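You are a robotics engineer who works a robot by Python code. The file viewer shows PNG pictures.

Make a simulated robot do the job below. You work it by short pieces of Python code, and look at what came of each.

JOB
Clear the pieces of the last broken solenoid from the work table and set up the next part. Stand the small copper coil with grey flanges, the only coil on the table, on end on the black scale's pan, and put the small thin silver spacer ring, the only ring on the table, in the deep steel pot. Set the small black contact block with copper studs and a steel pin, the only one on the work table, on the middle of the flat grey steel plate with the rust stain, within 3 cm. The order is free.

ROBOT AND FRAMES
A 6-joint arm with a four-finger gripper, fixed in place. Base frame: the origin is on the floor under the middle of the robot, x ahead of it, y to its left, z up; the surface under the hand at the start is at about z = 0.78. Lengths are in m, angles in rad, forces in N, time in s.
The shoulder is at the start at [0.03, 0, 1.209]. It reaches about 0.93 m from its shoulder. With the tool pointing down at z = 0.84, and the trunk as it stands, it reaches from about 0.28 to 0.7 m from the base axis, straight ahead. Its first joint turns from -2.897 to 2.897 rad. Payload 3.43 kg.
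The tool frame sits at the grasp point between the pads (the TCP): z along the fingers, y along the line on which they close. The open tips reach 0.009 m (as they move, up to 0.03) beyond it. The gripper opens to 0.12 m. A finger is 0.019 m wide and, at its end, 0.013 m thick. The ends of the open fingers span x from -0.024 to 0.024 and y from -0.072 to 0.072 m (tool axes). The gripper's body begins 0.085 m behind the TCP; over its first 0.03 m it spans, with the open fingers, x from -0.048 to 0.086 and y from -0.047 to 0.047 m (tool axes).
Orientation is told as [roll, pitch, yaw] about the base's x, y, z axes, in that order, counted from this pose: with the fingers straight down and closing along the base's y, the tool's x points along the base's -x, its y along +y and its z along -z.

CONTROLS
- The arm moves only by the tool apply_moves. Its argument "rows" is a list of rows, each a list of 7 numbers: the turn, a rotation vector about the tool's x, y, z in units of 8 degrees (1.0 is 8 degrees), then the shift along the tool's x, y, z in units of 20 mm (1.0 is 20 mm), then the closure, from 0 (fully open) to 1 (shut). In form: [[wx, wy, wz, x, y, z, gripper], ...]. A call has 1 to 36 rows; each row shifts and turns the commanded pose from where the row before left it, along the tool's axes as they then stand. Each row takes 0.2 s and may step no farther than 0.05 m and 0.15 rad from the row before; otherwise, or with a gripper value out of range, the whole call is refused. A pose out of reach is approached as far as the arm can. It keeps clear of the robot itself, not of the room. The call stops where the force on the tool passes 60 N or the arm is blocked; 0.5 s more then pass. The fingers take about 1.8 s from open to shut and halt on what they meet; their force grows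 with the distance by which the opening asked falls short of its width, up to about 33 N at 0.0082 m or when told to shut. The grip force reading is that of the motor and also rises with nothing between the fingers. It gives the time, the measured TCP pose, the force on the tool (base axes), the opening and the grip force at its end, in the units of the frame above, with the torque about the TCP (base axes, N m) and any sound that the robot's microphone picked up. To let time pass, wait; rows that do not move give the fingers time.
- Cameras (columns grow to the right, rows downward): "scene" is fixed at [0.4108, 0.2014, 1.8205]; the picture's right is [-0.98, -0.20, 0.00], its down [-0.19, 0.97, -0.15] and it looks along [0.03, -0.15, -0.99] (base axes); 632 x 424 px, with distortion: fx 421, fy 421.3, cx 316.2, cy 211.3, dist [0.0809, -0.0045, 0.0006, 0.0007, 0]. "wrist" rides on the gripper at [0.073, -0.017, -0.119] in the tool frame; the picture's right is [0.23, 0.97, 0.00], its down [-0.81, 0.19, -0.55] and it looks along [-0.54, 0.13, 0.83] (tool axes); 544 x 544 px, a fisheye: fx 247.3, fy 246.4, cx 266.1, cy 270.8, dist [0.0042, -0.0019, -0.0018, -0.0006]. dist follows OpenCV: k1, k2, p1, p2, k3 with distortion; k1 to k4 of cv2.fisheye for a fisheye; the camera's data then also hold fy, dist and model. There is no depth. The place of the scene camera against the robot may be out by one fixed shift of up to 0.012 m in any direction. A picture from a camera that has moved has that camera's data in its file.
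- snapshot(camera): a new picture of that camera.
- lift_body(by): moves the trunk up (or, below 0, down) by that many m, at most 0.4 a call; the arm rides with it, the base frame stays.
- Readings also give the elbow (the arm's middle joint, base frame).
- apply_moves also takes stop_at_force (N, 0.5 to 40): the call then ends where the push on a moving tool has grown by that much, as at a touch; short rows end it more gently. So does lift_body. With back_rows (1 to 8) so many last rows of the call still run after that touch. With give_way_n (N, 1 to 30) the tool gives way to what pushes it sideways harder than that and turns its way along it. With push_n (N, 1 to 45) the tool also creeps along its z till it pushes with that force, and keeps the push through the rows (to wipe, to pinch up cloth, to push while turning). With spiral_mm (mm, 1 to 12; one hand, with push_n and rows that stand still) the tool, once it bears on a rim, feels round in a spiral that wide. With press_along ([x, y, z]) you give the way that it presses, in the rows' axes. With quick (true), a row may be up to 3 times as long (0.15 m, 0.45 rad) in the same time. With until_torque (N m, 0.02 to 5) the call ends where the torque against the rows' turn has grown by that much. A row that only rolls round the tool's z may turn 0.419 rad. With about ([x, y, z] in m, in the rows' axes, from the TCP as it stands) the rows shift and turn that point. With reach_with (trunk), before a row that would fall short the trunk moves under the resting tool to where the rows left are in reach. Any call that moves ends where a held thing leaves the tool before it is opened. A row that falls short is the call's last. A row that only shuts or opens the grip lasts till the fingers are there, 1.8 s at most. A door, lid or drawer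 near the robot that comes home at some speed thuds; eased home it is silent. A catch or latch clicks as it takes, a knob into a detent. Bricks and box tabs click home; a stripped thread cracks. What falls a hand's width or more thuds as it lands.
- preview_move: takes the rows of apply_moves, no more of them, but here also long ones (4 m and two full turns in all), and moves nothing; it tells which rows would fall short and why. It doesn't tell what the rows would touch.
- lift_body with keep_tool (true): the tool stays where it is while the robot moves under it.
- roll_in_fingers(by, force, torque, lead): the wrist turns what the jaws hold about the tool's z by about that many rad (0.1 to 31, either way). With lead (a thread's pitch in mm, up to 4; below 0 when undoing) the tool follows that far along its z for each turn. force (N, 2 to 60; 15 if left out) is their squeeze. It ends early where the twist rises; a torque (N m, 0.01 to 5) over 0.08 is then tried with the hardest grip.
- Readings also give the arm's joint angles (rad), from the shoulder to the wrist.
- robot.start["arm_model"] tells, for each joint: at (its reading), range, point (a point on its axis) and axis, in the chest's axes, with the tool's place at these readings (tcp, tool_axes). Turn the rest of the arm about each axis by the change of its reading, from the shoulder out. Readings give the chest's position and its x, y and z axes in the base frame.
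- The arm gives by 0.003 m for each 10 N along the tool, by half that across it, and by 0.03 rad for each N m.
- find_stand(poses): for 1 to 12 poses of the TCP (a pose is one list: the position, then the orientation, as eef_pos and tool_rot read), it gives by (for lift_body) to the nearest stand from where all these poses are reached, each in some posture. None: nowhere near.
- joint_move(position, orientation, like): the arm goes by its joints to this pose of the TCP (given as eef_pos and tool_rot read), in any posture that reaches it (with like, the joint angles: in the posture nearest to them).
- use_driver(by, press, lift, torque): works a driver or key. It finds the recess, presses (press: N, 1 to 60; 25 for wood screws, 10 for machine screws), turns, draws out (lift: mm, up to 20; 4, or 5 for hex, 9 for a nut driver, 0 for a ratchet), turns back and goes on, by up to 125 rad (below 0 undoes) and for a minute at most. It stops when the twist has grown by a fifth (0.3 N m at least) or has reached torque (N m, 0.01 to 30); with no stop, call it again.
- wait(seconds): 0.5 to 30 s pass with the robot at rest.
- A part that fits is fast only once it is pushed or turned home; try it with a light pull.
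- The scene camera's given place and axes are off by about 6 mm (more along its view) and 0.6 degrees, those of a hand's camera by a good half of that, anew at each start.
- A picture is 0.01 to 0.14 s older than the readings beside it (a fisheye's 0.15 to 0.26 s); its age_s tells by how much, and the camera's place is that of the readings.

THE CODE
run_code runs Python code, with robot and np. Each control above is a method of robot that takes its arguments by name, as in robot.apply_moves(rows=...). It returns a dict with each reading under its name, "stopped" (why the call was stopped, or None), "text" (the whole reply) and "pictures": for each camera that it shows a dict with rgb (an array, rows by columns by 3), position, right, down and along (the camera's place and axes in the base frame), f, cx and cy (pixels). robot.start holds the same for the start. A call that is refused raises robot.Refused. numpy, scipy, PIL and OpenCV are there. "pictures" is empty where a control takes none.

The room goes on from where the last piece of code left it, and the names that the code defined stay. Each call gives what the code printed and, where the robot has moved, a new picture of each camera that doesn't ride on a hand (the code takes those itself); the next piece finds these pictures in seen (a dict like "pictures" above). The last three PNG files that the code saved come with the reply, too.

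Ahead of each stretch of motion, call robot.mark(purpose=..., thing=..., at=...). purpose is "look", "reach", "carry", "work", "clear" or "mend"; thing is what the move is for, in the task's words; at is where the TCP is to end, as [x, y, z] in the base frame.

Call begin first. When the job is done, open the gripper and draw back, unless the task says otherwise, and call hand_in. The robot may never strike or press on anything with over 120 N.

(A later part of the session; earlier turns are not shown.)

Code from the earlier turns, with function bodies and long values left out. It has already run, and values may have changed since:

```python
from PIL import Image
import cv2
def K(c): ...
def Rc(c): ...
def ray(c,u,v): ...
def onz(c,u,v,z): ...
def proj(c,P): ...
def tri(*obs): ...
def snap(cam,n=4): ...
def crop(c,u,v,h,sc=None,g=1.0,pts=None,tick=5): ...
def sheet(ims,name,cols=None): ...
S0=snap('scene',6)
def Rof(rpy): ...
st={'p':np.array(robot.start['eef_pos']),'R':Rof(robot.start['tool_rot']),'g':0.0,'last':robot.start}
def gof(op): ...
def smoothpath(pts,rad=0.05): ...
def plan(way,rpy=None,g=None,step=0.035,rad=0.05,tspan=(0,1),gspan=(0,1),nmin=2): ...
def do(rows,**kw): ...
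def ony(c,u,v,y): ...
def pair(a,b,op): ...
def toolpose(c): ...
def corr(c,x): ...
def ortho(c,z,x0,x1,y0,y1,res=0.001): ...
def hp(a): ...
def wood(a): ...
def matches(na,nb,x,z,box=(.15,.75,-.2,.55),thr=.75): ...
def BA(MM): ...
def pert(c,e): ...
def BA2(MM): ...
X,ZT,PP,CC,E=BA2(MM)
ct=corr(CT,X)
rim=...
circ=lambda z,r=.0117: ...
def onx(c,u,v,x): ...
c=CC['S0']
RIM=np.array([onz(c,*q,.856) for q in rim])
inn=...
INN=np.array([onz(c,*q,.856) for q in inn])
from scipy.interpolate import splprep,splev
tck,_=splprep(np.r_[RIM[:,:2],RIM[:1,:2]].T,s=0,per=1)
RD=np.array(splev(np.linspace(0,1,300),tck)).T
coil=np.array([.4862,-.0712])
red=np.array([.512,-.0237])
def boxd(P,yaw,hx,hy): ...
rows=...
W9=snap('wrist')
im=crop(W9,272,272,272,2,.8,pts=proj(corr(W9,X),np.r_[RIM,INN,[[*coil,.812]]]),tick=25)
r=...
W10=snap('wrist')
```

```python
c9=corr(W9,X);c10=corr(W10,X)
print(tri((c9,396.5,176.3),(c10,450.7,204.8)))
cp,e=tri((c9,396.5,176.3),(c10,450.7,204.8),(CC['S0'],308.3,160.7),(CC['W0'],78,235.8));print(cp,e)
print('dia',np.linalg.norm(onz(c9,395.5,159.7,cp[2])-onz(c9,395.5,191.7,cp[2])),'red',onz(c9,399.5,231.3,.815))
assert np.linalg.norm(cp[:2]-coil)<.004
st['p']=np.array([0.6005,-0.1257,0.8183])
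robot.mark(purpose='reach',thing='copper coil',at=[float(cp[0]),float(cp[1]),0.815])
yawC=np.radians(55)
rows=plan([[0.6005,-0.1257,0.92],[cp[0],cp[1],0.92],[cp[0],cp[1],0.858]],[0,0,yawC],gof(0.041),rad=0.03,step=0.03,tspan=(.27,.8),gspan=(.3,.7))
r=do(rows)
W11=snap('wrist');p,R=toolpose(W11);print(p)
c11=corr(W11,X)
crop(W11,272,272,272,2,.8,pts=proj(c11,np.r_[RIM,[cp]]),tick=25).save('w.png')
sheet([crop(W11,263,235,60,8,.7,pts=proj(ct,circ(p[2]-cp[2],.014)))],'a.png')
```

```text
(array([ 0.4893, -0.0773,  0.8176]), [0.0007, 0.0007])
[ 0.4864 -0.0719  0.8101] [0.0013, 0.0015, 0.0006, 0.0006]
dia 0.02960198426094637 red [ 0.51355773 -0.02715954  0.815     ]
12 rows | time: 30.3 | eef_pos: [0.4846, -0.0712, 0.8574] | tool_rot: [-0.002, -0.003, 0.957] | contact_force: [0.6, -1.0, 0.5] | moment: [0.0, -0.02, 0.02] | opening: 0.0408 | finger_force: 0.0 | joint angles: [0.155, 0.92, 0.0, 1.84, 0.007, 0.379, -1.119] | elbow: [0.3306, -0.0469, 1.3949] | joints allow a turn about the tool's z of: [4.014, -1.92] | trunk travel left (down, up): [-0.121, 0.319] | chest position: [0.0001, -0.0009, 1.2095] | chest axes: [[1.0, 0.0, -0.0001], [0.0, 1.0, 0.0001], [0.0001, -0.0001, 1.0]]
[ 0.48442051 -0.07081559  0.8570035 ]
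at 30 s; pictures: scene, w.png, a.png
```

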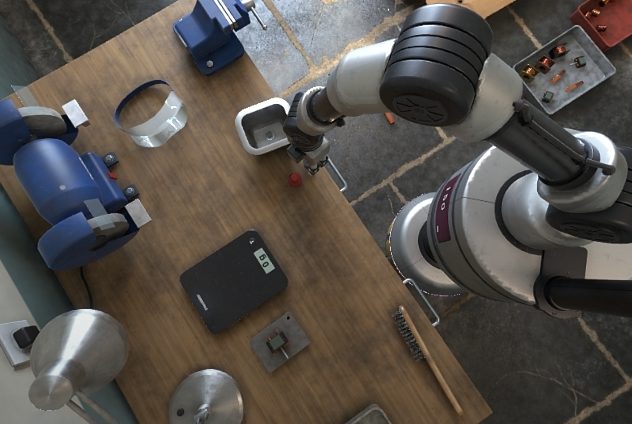

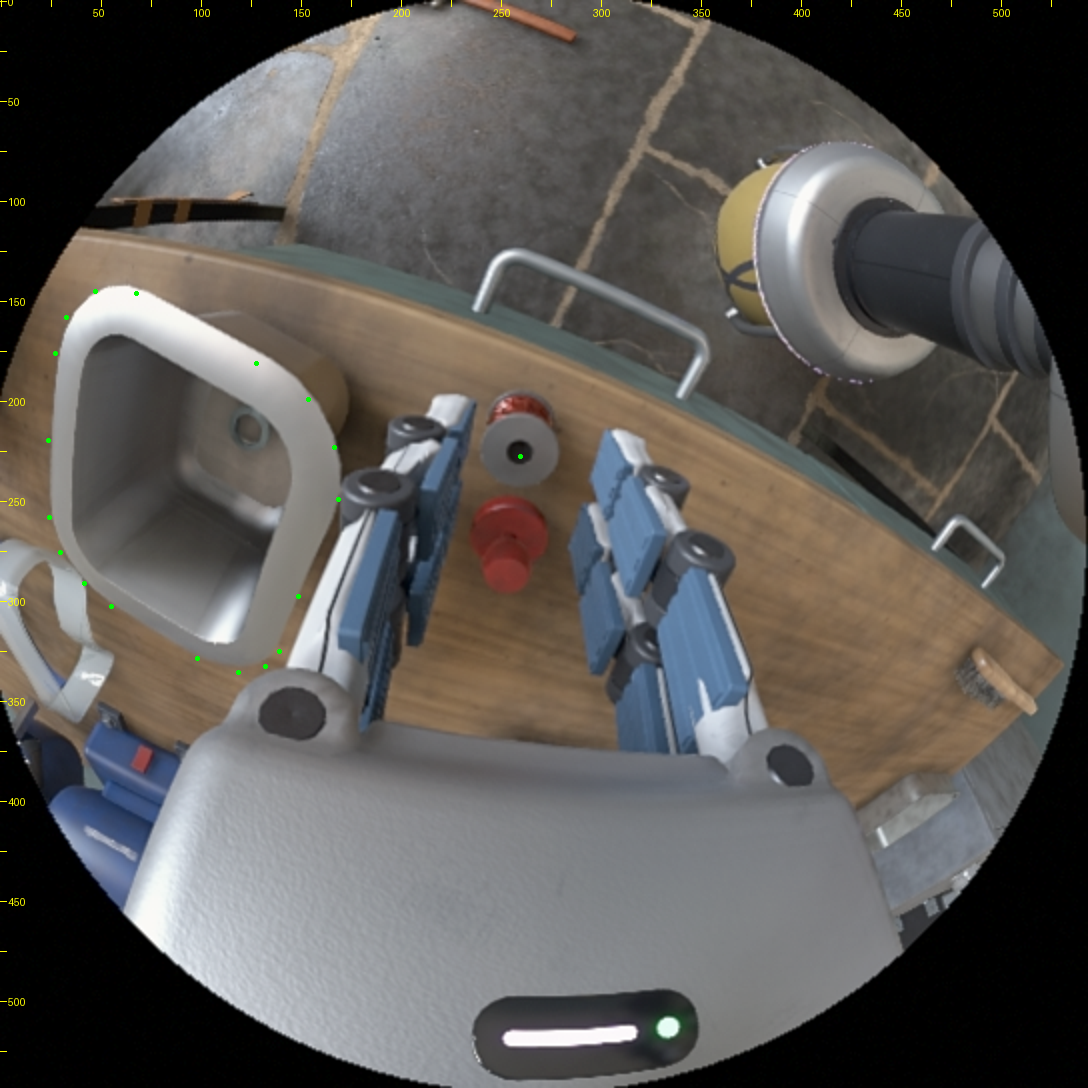

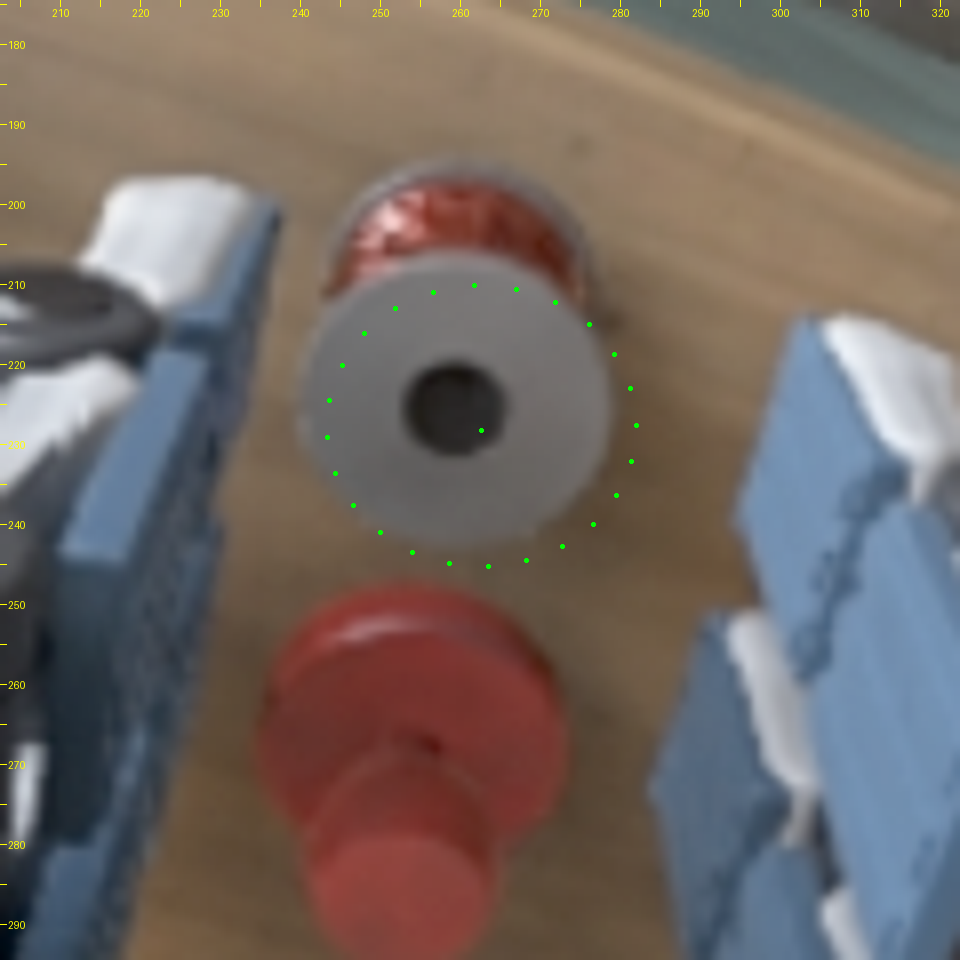

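```python
print(tri((c9,396.5,176.3),(c10,450.7,204.8),(c11,259.3,225.5)))
cq=onz(c11,259.3,225.5,.812);print(cq,'base edge',R.T@(onz(c11,263,194.3,.7805)-cq))
print('rim rel',[(R.T@(onz(c11,*q,.856)-cq))[:2].round(3) for q in[(156,200),(166,219),(170,240),(166,260)]])
st['p']=p
r=do(plan([[cq[0],cq[1],0.8195]],[0,0,yawC],step=0.014,nmin=4))
if not r['stopped'] and np.linalg.norm(r['contact_force'])<4:
    r=do([[0,0,0,0,0,0,gof(0.0215)]])
W12=snap('wrist');p,R=toolpose(W12);print(p)
crop(W12,272,272,272,2,.8,tick=25).save('w.png')
sheet([crop(W12,263,245,60,8,.7,pts=proj(ct,circ(p[2]-.812,.014)))],'a.png')
sheet([crop(W9,450,420,55,8,.8),crop(S0,120,360,110,4,.8,tick=10)],'b.png')
```

```text
(array([ 0.4866, -0.0737,  0.8116]), [0.0014, 0.001, 0.0009])
[ 0.48575968 -0.07445931  0.812     ] base edge [ 0.01452822 -0.00070638  0.03143068]
rim rel [array([ 0.022, -0.06 ]), array([ 0.012, -0.053]), array([-0.  , -0.05]), array([-0.014, -0.053])]
5 rows | time: 31.5 | eef_pos: [0.4865, -0.0748, 0.8204] | tool_rot: [-0.002, -0.003, 0.957] | contact_force: [-0.2, -0.5, 0.4] | moment: [-0.02, 0.02, -0.03] | opening: 0.0408 | finger_force: 0.0 | joint angles: [0.162, 1.016, 0.0, 1.792, 0.007, 0.33, -1.127] | elbow: [0.3461, -0.0512, 1.3644] | joints allow a turn about the tool's z of: [4.014, -1.92] | trunk travel left (down, up): [-0.121, 0.319] | chest position: [0.0, -0.0008, 1.2095] | chest axes: [[1.0, 0.0, 0.0], [0.0, 1.0, 0.0], [0.0, 0.0, 1.0]]
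1 rows | time: 32.6 | eef_pos: [0.4864, -0.0753, 0.8203] | tool_rot: [-0.004, 0.002, 0.96] | contact_force: [0.5, 0.6, 0.5] | mean force: [-0.08, -0.03, 0.06] | moment: [-0.02, 0.02, -0.05] | opening: 0.028 | finger_force: 18.7 | joint angles: [0.161, 1.016, 0.0, 1.791, -0.009, 0.333, -1.112] | elbow: [0.3444, -0.0506, 1.3644] | joints allow a turn about the tool's z of: [4.014, -1.92] | trunk travel left (down, up): [-0.121, 0.319] | chest position: [0.0, -0.0008, 1.2095] | chest axes: [[1.0, 0.0, 0.0], [0.0, 1.0, 0.0], [0.0, 0.0, 1.0]]
[ 0.48617954 -0.0760475   0.82112814]
at 33 s; pictures: scene, w.png, a.png, b.png
```

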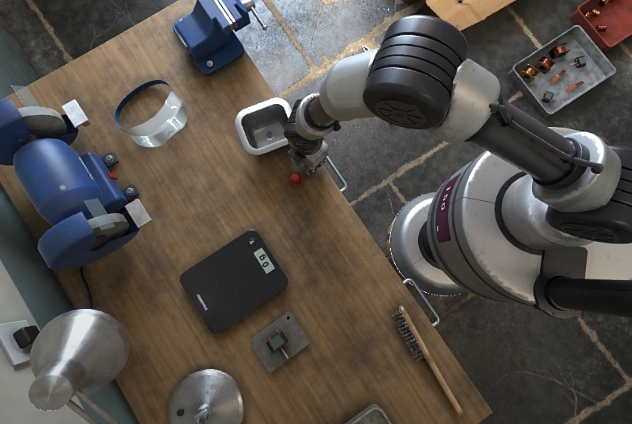

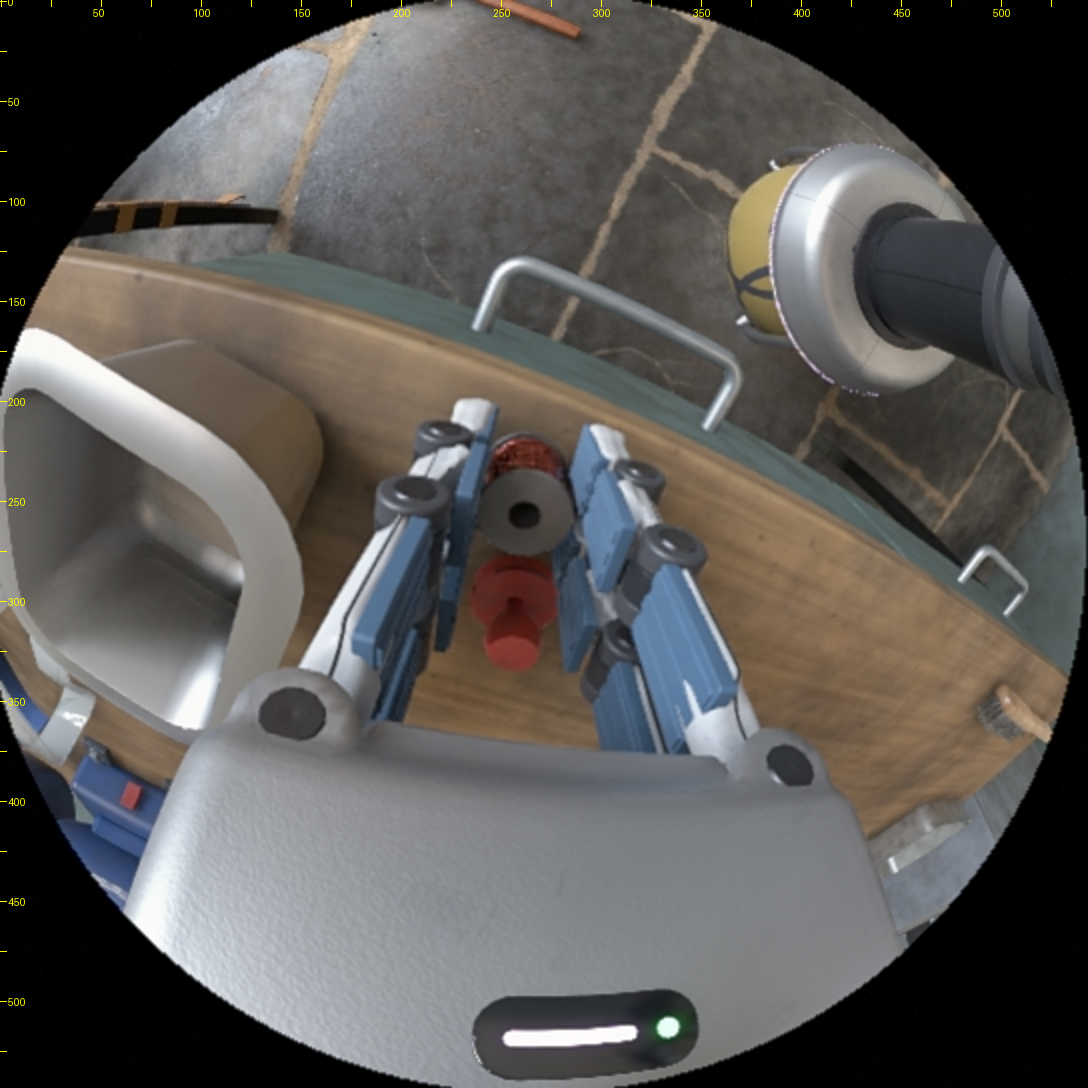

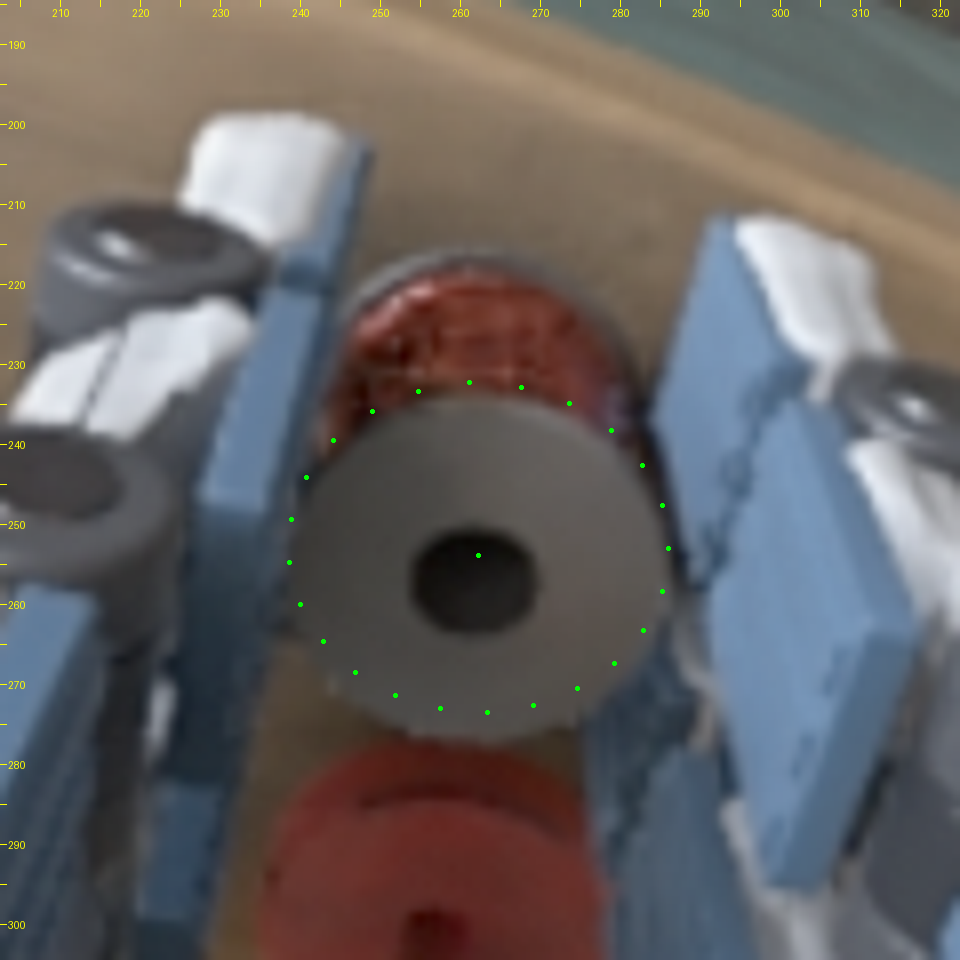

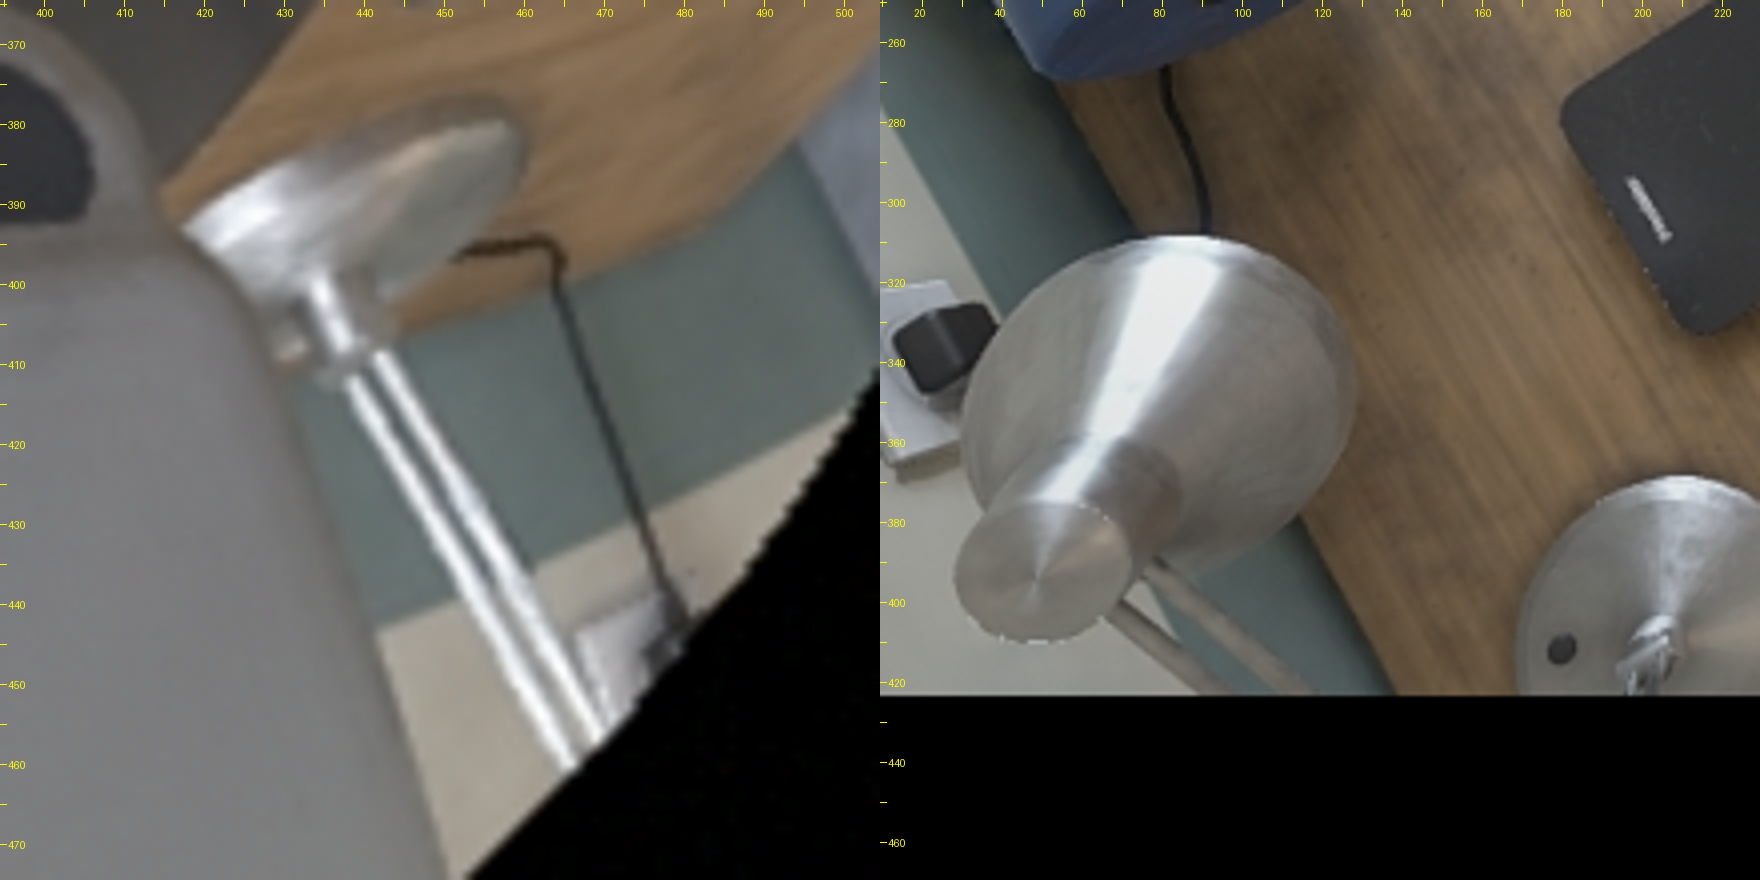

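```python
print(onz(CC['S0'],233.5,281.5,.797),proj(CC['S0'],[[.608,.26,1.15]]))
st['p']=(st['p']+p)/2
robot.mark(purpose='carry',thing='copper coil',at=[0.608,0.260,0.838])
st['R']=Rof([-0.001,0,yawC])
rows=plan([[st['p'][0],st['p'][1],0.905],[0.608,0.260,0.895],[0.608,0.260,0.849]],[0,0,yawC],rad=0.035,step=0.035)
print(robot.preview_move(rows=rows)['text'])
r=do(rows)
if not r['stopped']:
    r=do([[0,0,0,0,0,0.11,st['g']]]*8,stop_at_force=2.5)
W13=snap('wrist');p,R=toolpose(W13);print(p)
crop(W13,272,272,272,2,.8,tick=25).save('w.png')
```

```text
[0.60268057 0.2544756  0.797     ] [[185.31358504 288.86492048]]
every row is in reach
16 rows | time: 36.3 | eef_pos: [0.6069, 0.2622, 0.847] | tool_rot: [-0.004, 0.002, 0.96] | contact_force: [0.3, 0.3, -0.8] | moment: [0.0, 0.03, 0.0] | opening: 0.028 | finger_force: 19.4 | joint angles: [-0.426, 1.314, 0.0, 0.908, -0.003, 0.92, -0.529] | elbow: [0.3502, 0.1435, 1.2626] | joints allow a turn about the tool's z of: [3.491, -2.443] | trunk travel left (down, up): [-0.121, 0.319] | chest position: [0.0, -0.0008, 1.2095] | chest axes: [[1.0, 0.0, 0.0], [0.0, 1.0, 0.0001], [0.0, -0.0001, 1.0]]
8 rows | time: 38.1 | eef_pos: [0.6072, 0.2617, 0.8389] | tool_rot: [-0.004, 0.002, 0.96] | contact_force: [-0.4, 1.0, 0.0] | moment: [0.0, 0.03, 0.02] | opening: 0.028 | finger_force: 19.1 | joint angles: [-0.424, 1.335, 0.0, 0.892, -0.003, 0.913, -0.531] | elbow: [0.3516, 0.1454, 1.2575] | joints allow a turn about the tool's z of: [3.491, -2.443] | trunk travel left (down, up): [-0.121, 0.319] | chest position: [0.0, -0.0008, 1.2095] | chest axes: [[1.0, 0.0, 0.0], [0.0, 1.0, 0.0], [0.0, 0.0, 1.0]] | stopped in row 6: the force on the tool changed by as much as was asked; the commanded pose now lies on the row's line, as far along as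 the tool got
[0.60734047 0.2595019  0.83930567]
at 38 s; pictures: scene, w.png
```

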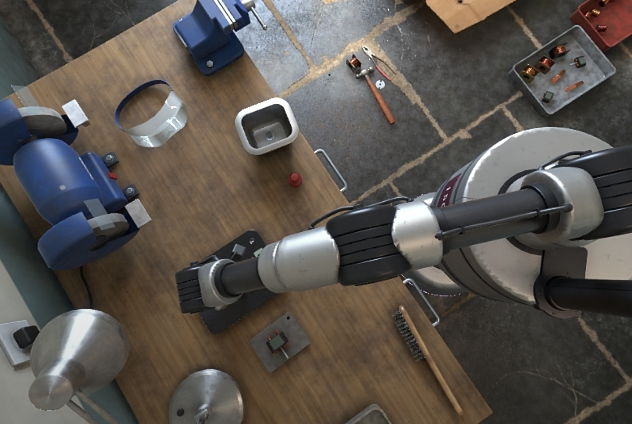

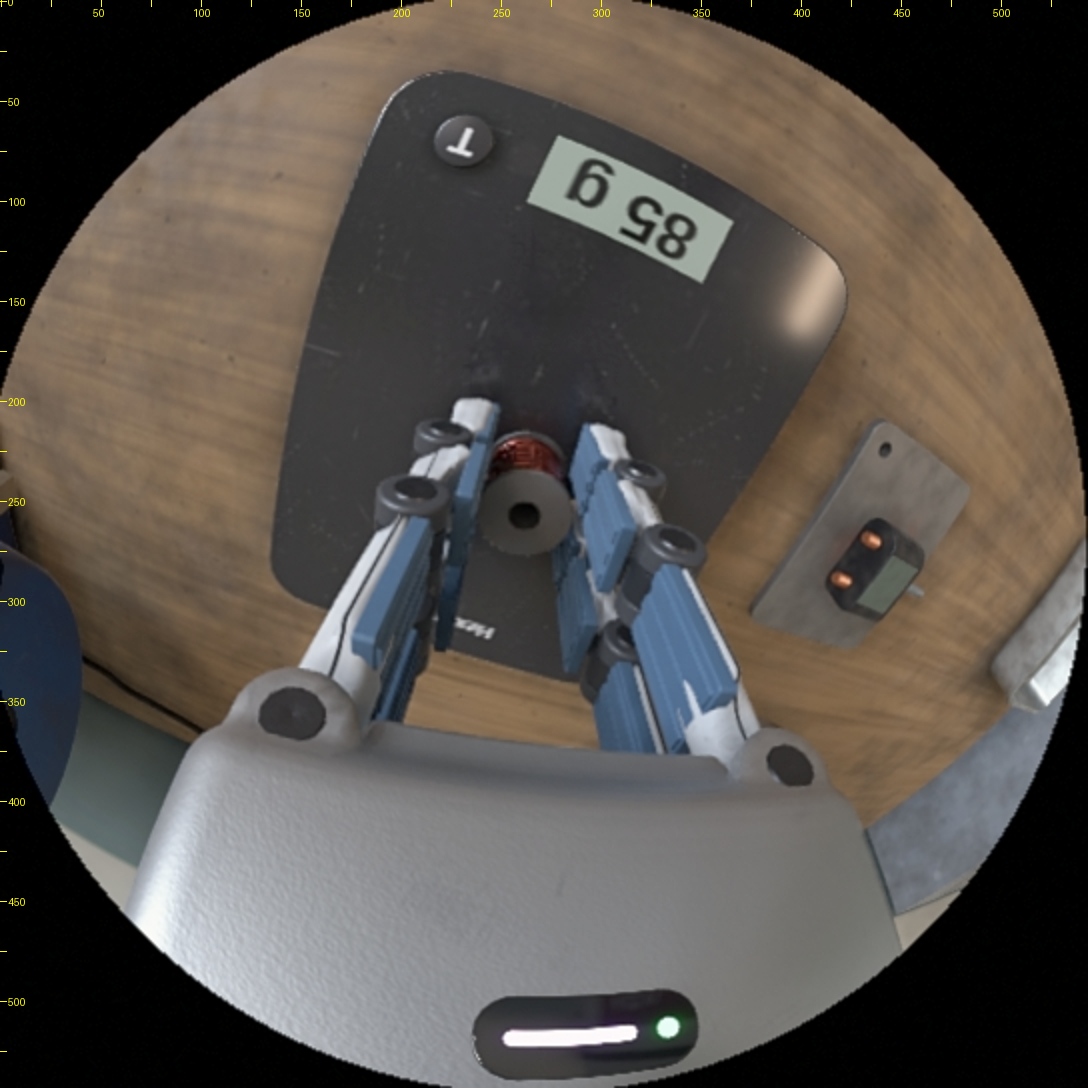

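```python
st['p']=(st['p']+p)/2
robot.mark(purpose='clear',thing='copper coil',at=[0.48,0.17,0.99])
r=do([[0,0,0,0,0,0,gof(0.052)]])
r=do(plan([[st['p'][0],st['p'][1],0.92],[0.48,0.17,0.99]],g=0.0,rad=0.04,gspan=(.05,.9)))
W14=snap('wrist');S1=snap('scene')
crop(W14,272,272,272,2,.8,tick=25).save('w.png')
sheet([crop(S1,280,342,35,8,.7),crop(S1,240,275,35,8,.7),crop(S1,275,140,56,5,.7)],'a.png')
Image.fromarray(np.clip(np.abs(S1['rgb'].astype(int)-S0['rgb'])*3,0,255).astype(np.uint8)).resize((1264,848)).save('d.png')
```

```text
1 rows | time: 38.9 | eef_pos: [0.6072, 0.2617, 0.8389] | tool_rot: [-0.004, 0.002, 0.96] | contact_force: [-0.1, 0.5, -0.1] | mean force: [-0.21, 0.11, 0.39] | moment: [0.01, -0.01, 0.02] | opening: 0.0519 | finger_force: 0.1 | joint angles: [-0.424, 1.335, 0.0, 0.892, -0.003, 0.913, -0.531] | elbow: [0.3516, 0.1454, 1.2575] | joints allow a turn about the tool's z of: [3.491, -2.443] | trunk travel left (down, up): [-0.121, 0.319] | chest position: [0.0, -0.0008, 1.2095] | chest axes: [[1.0, 0.0, 0.0], [0.0, 1.0, 0.0], [0.0, 0.0, 1.0]]
10 rows | time: 41.3 | eef_pos: [0.4828, 0.1696, 0.99] | tool_rot: [0.002, 0.002, 0.958] | contact_force: [0.2, 0.2, 0.3] | moment: [-0.03, -0.03, 0.02] | opening: 0.1196 | finger_force: 0.0 | joint angles: [-0.356, 0.663, 0.0, 1.787, 0.002, 0.693, -0.604] | elbow: [0.2606, 0.0857, 1.4691] | joints allow a turn about the tool's z of: [3.491, -2.269] | trunk travel left (down, up): [-0.121, 0.319] | chest position: [0.0, -0.0008, 1.2094] | chest axes: [[1.0, 0.0, -0.0001], [0.0, 1.0, 0.0], [0.0001, 0.0, 1.0]]
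at 41 s; pictures: scene, w.png, a.png, d.png
```

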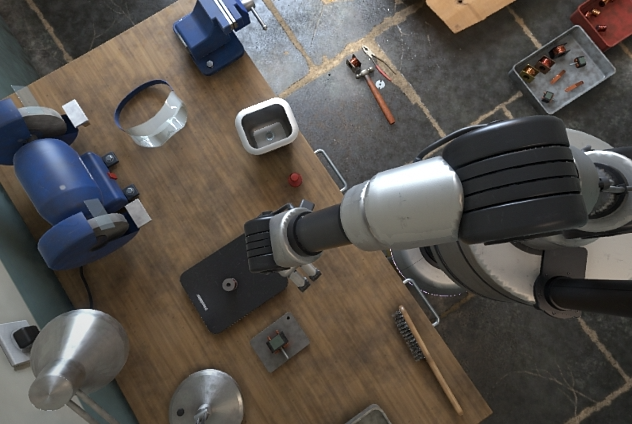

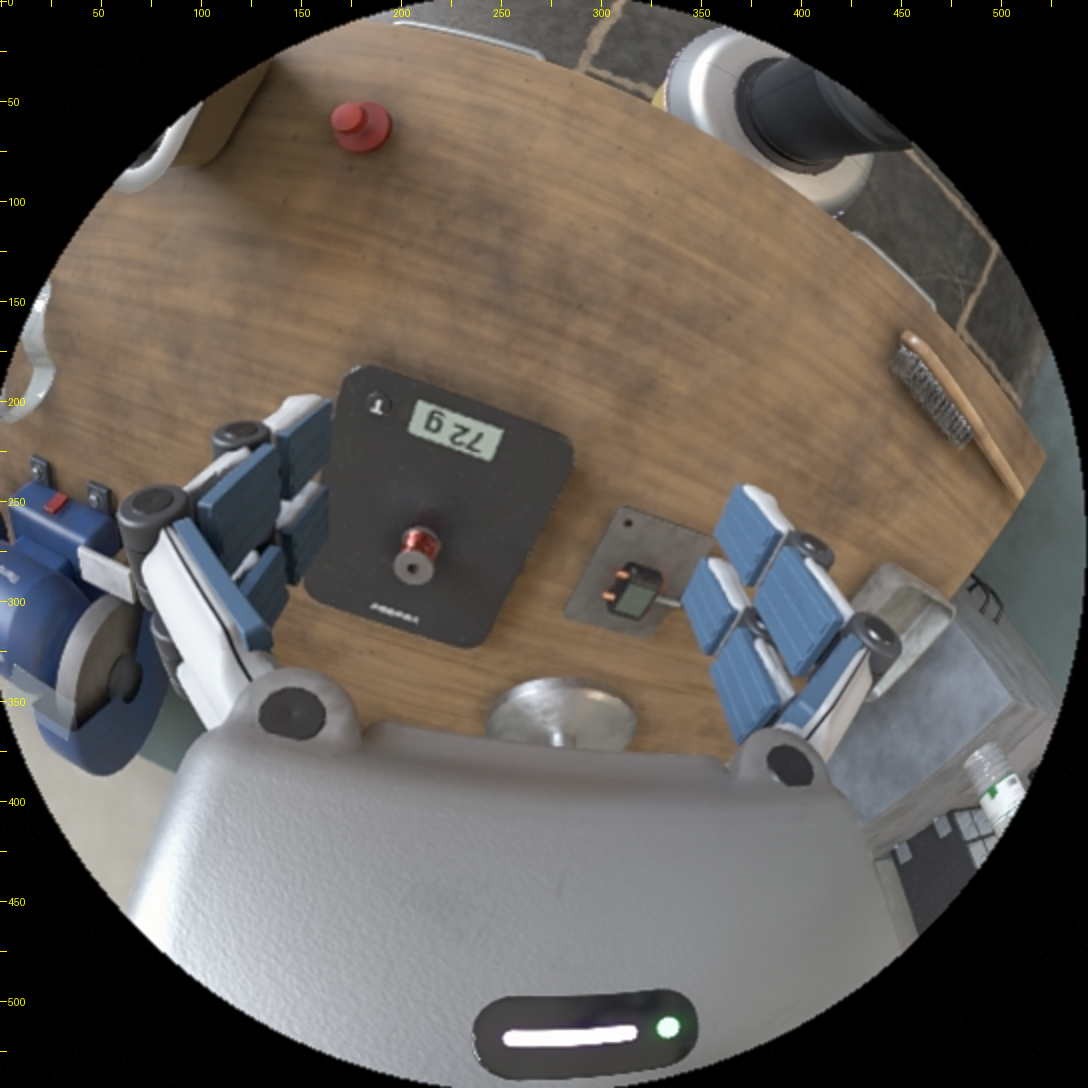

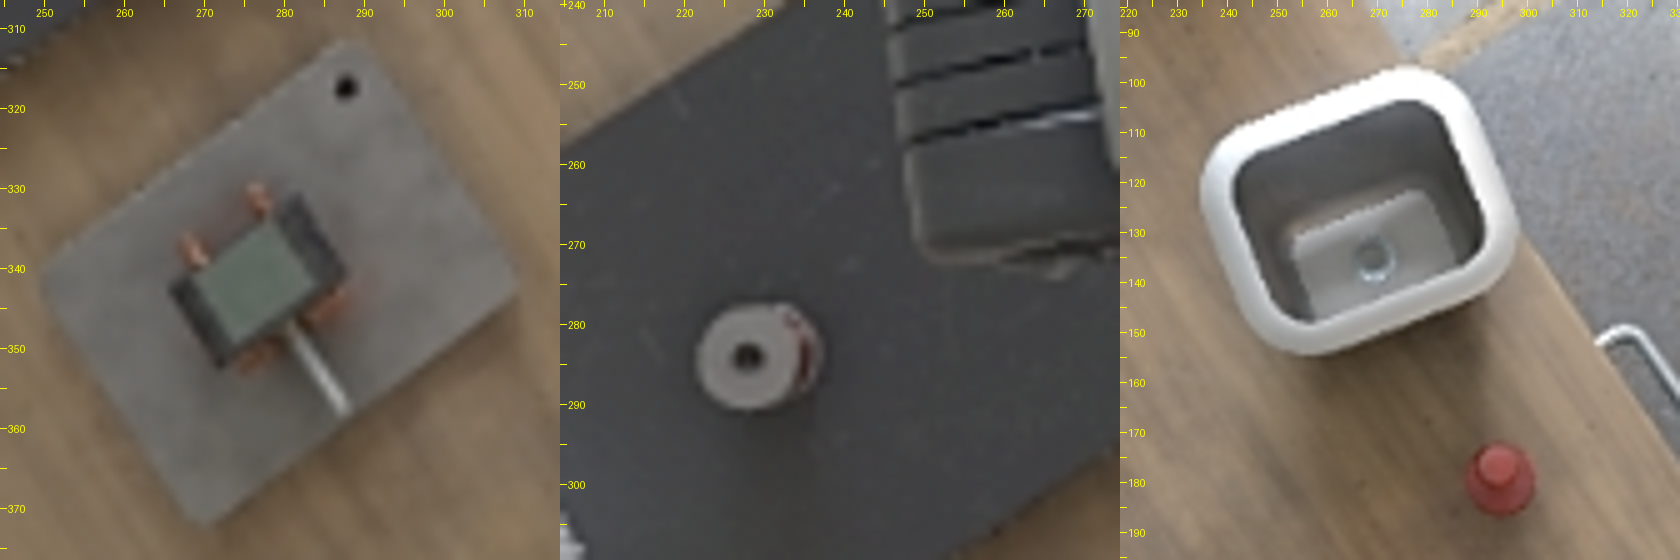

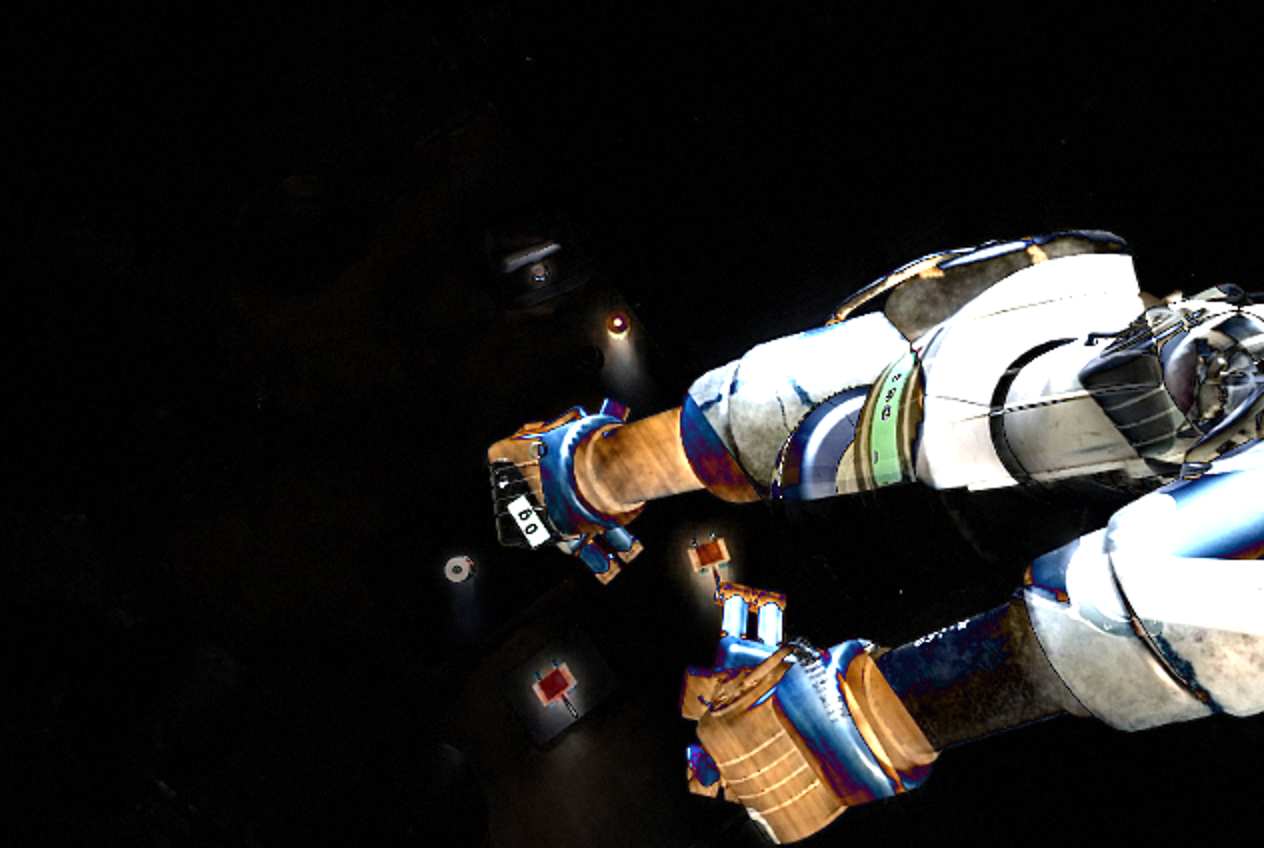

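Request:
hand_in()

```text
Handed in.
```

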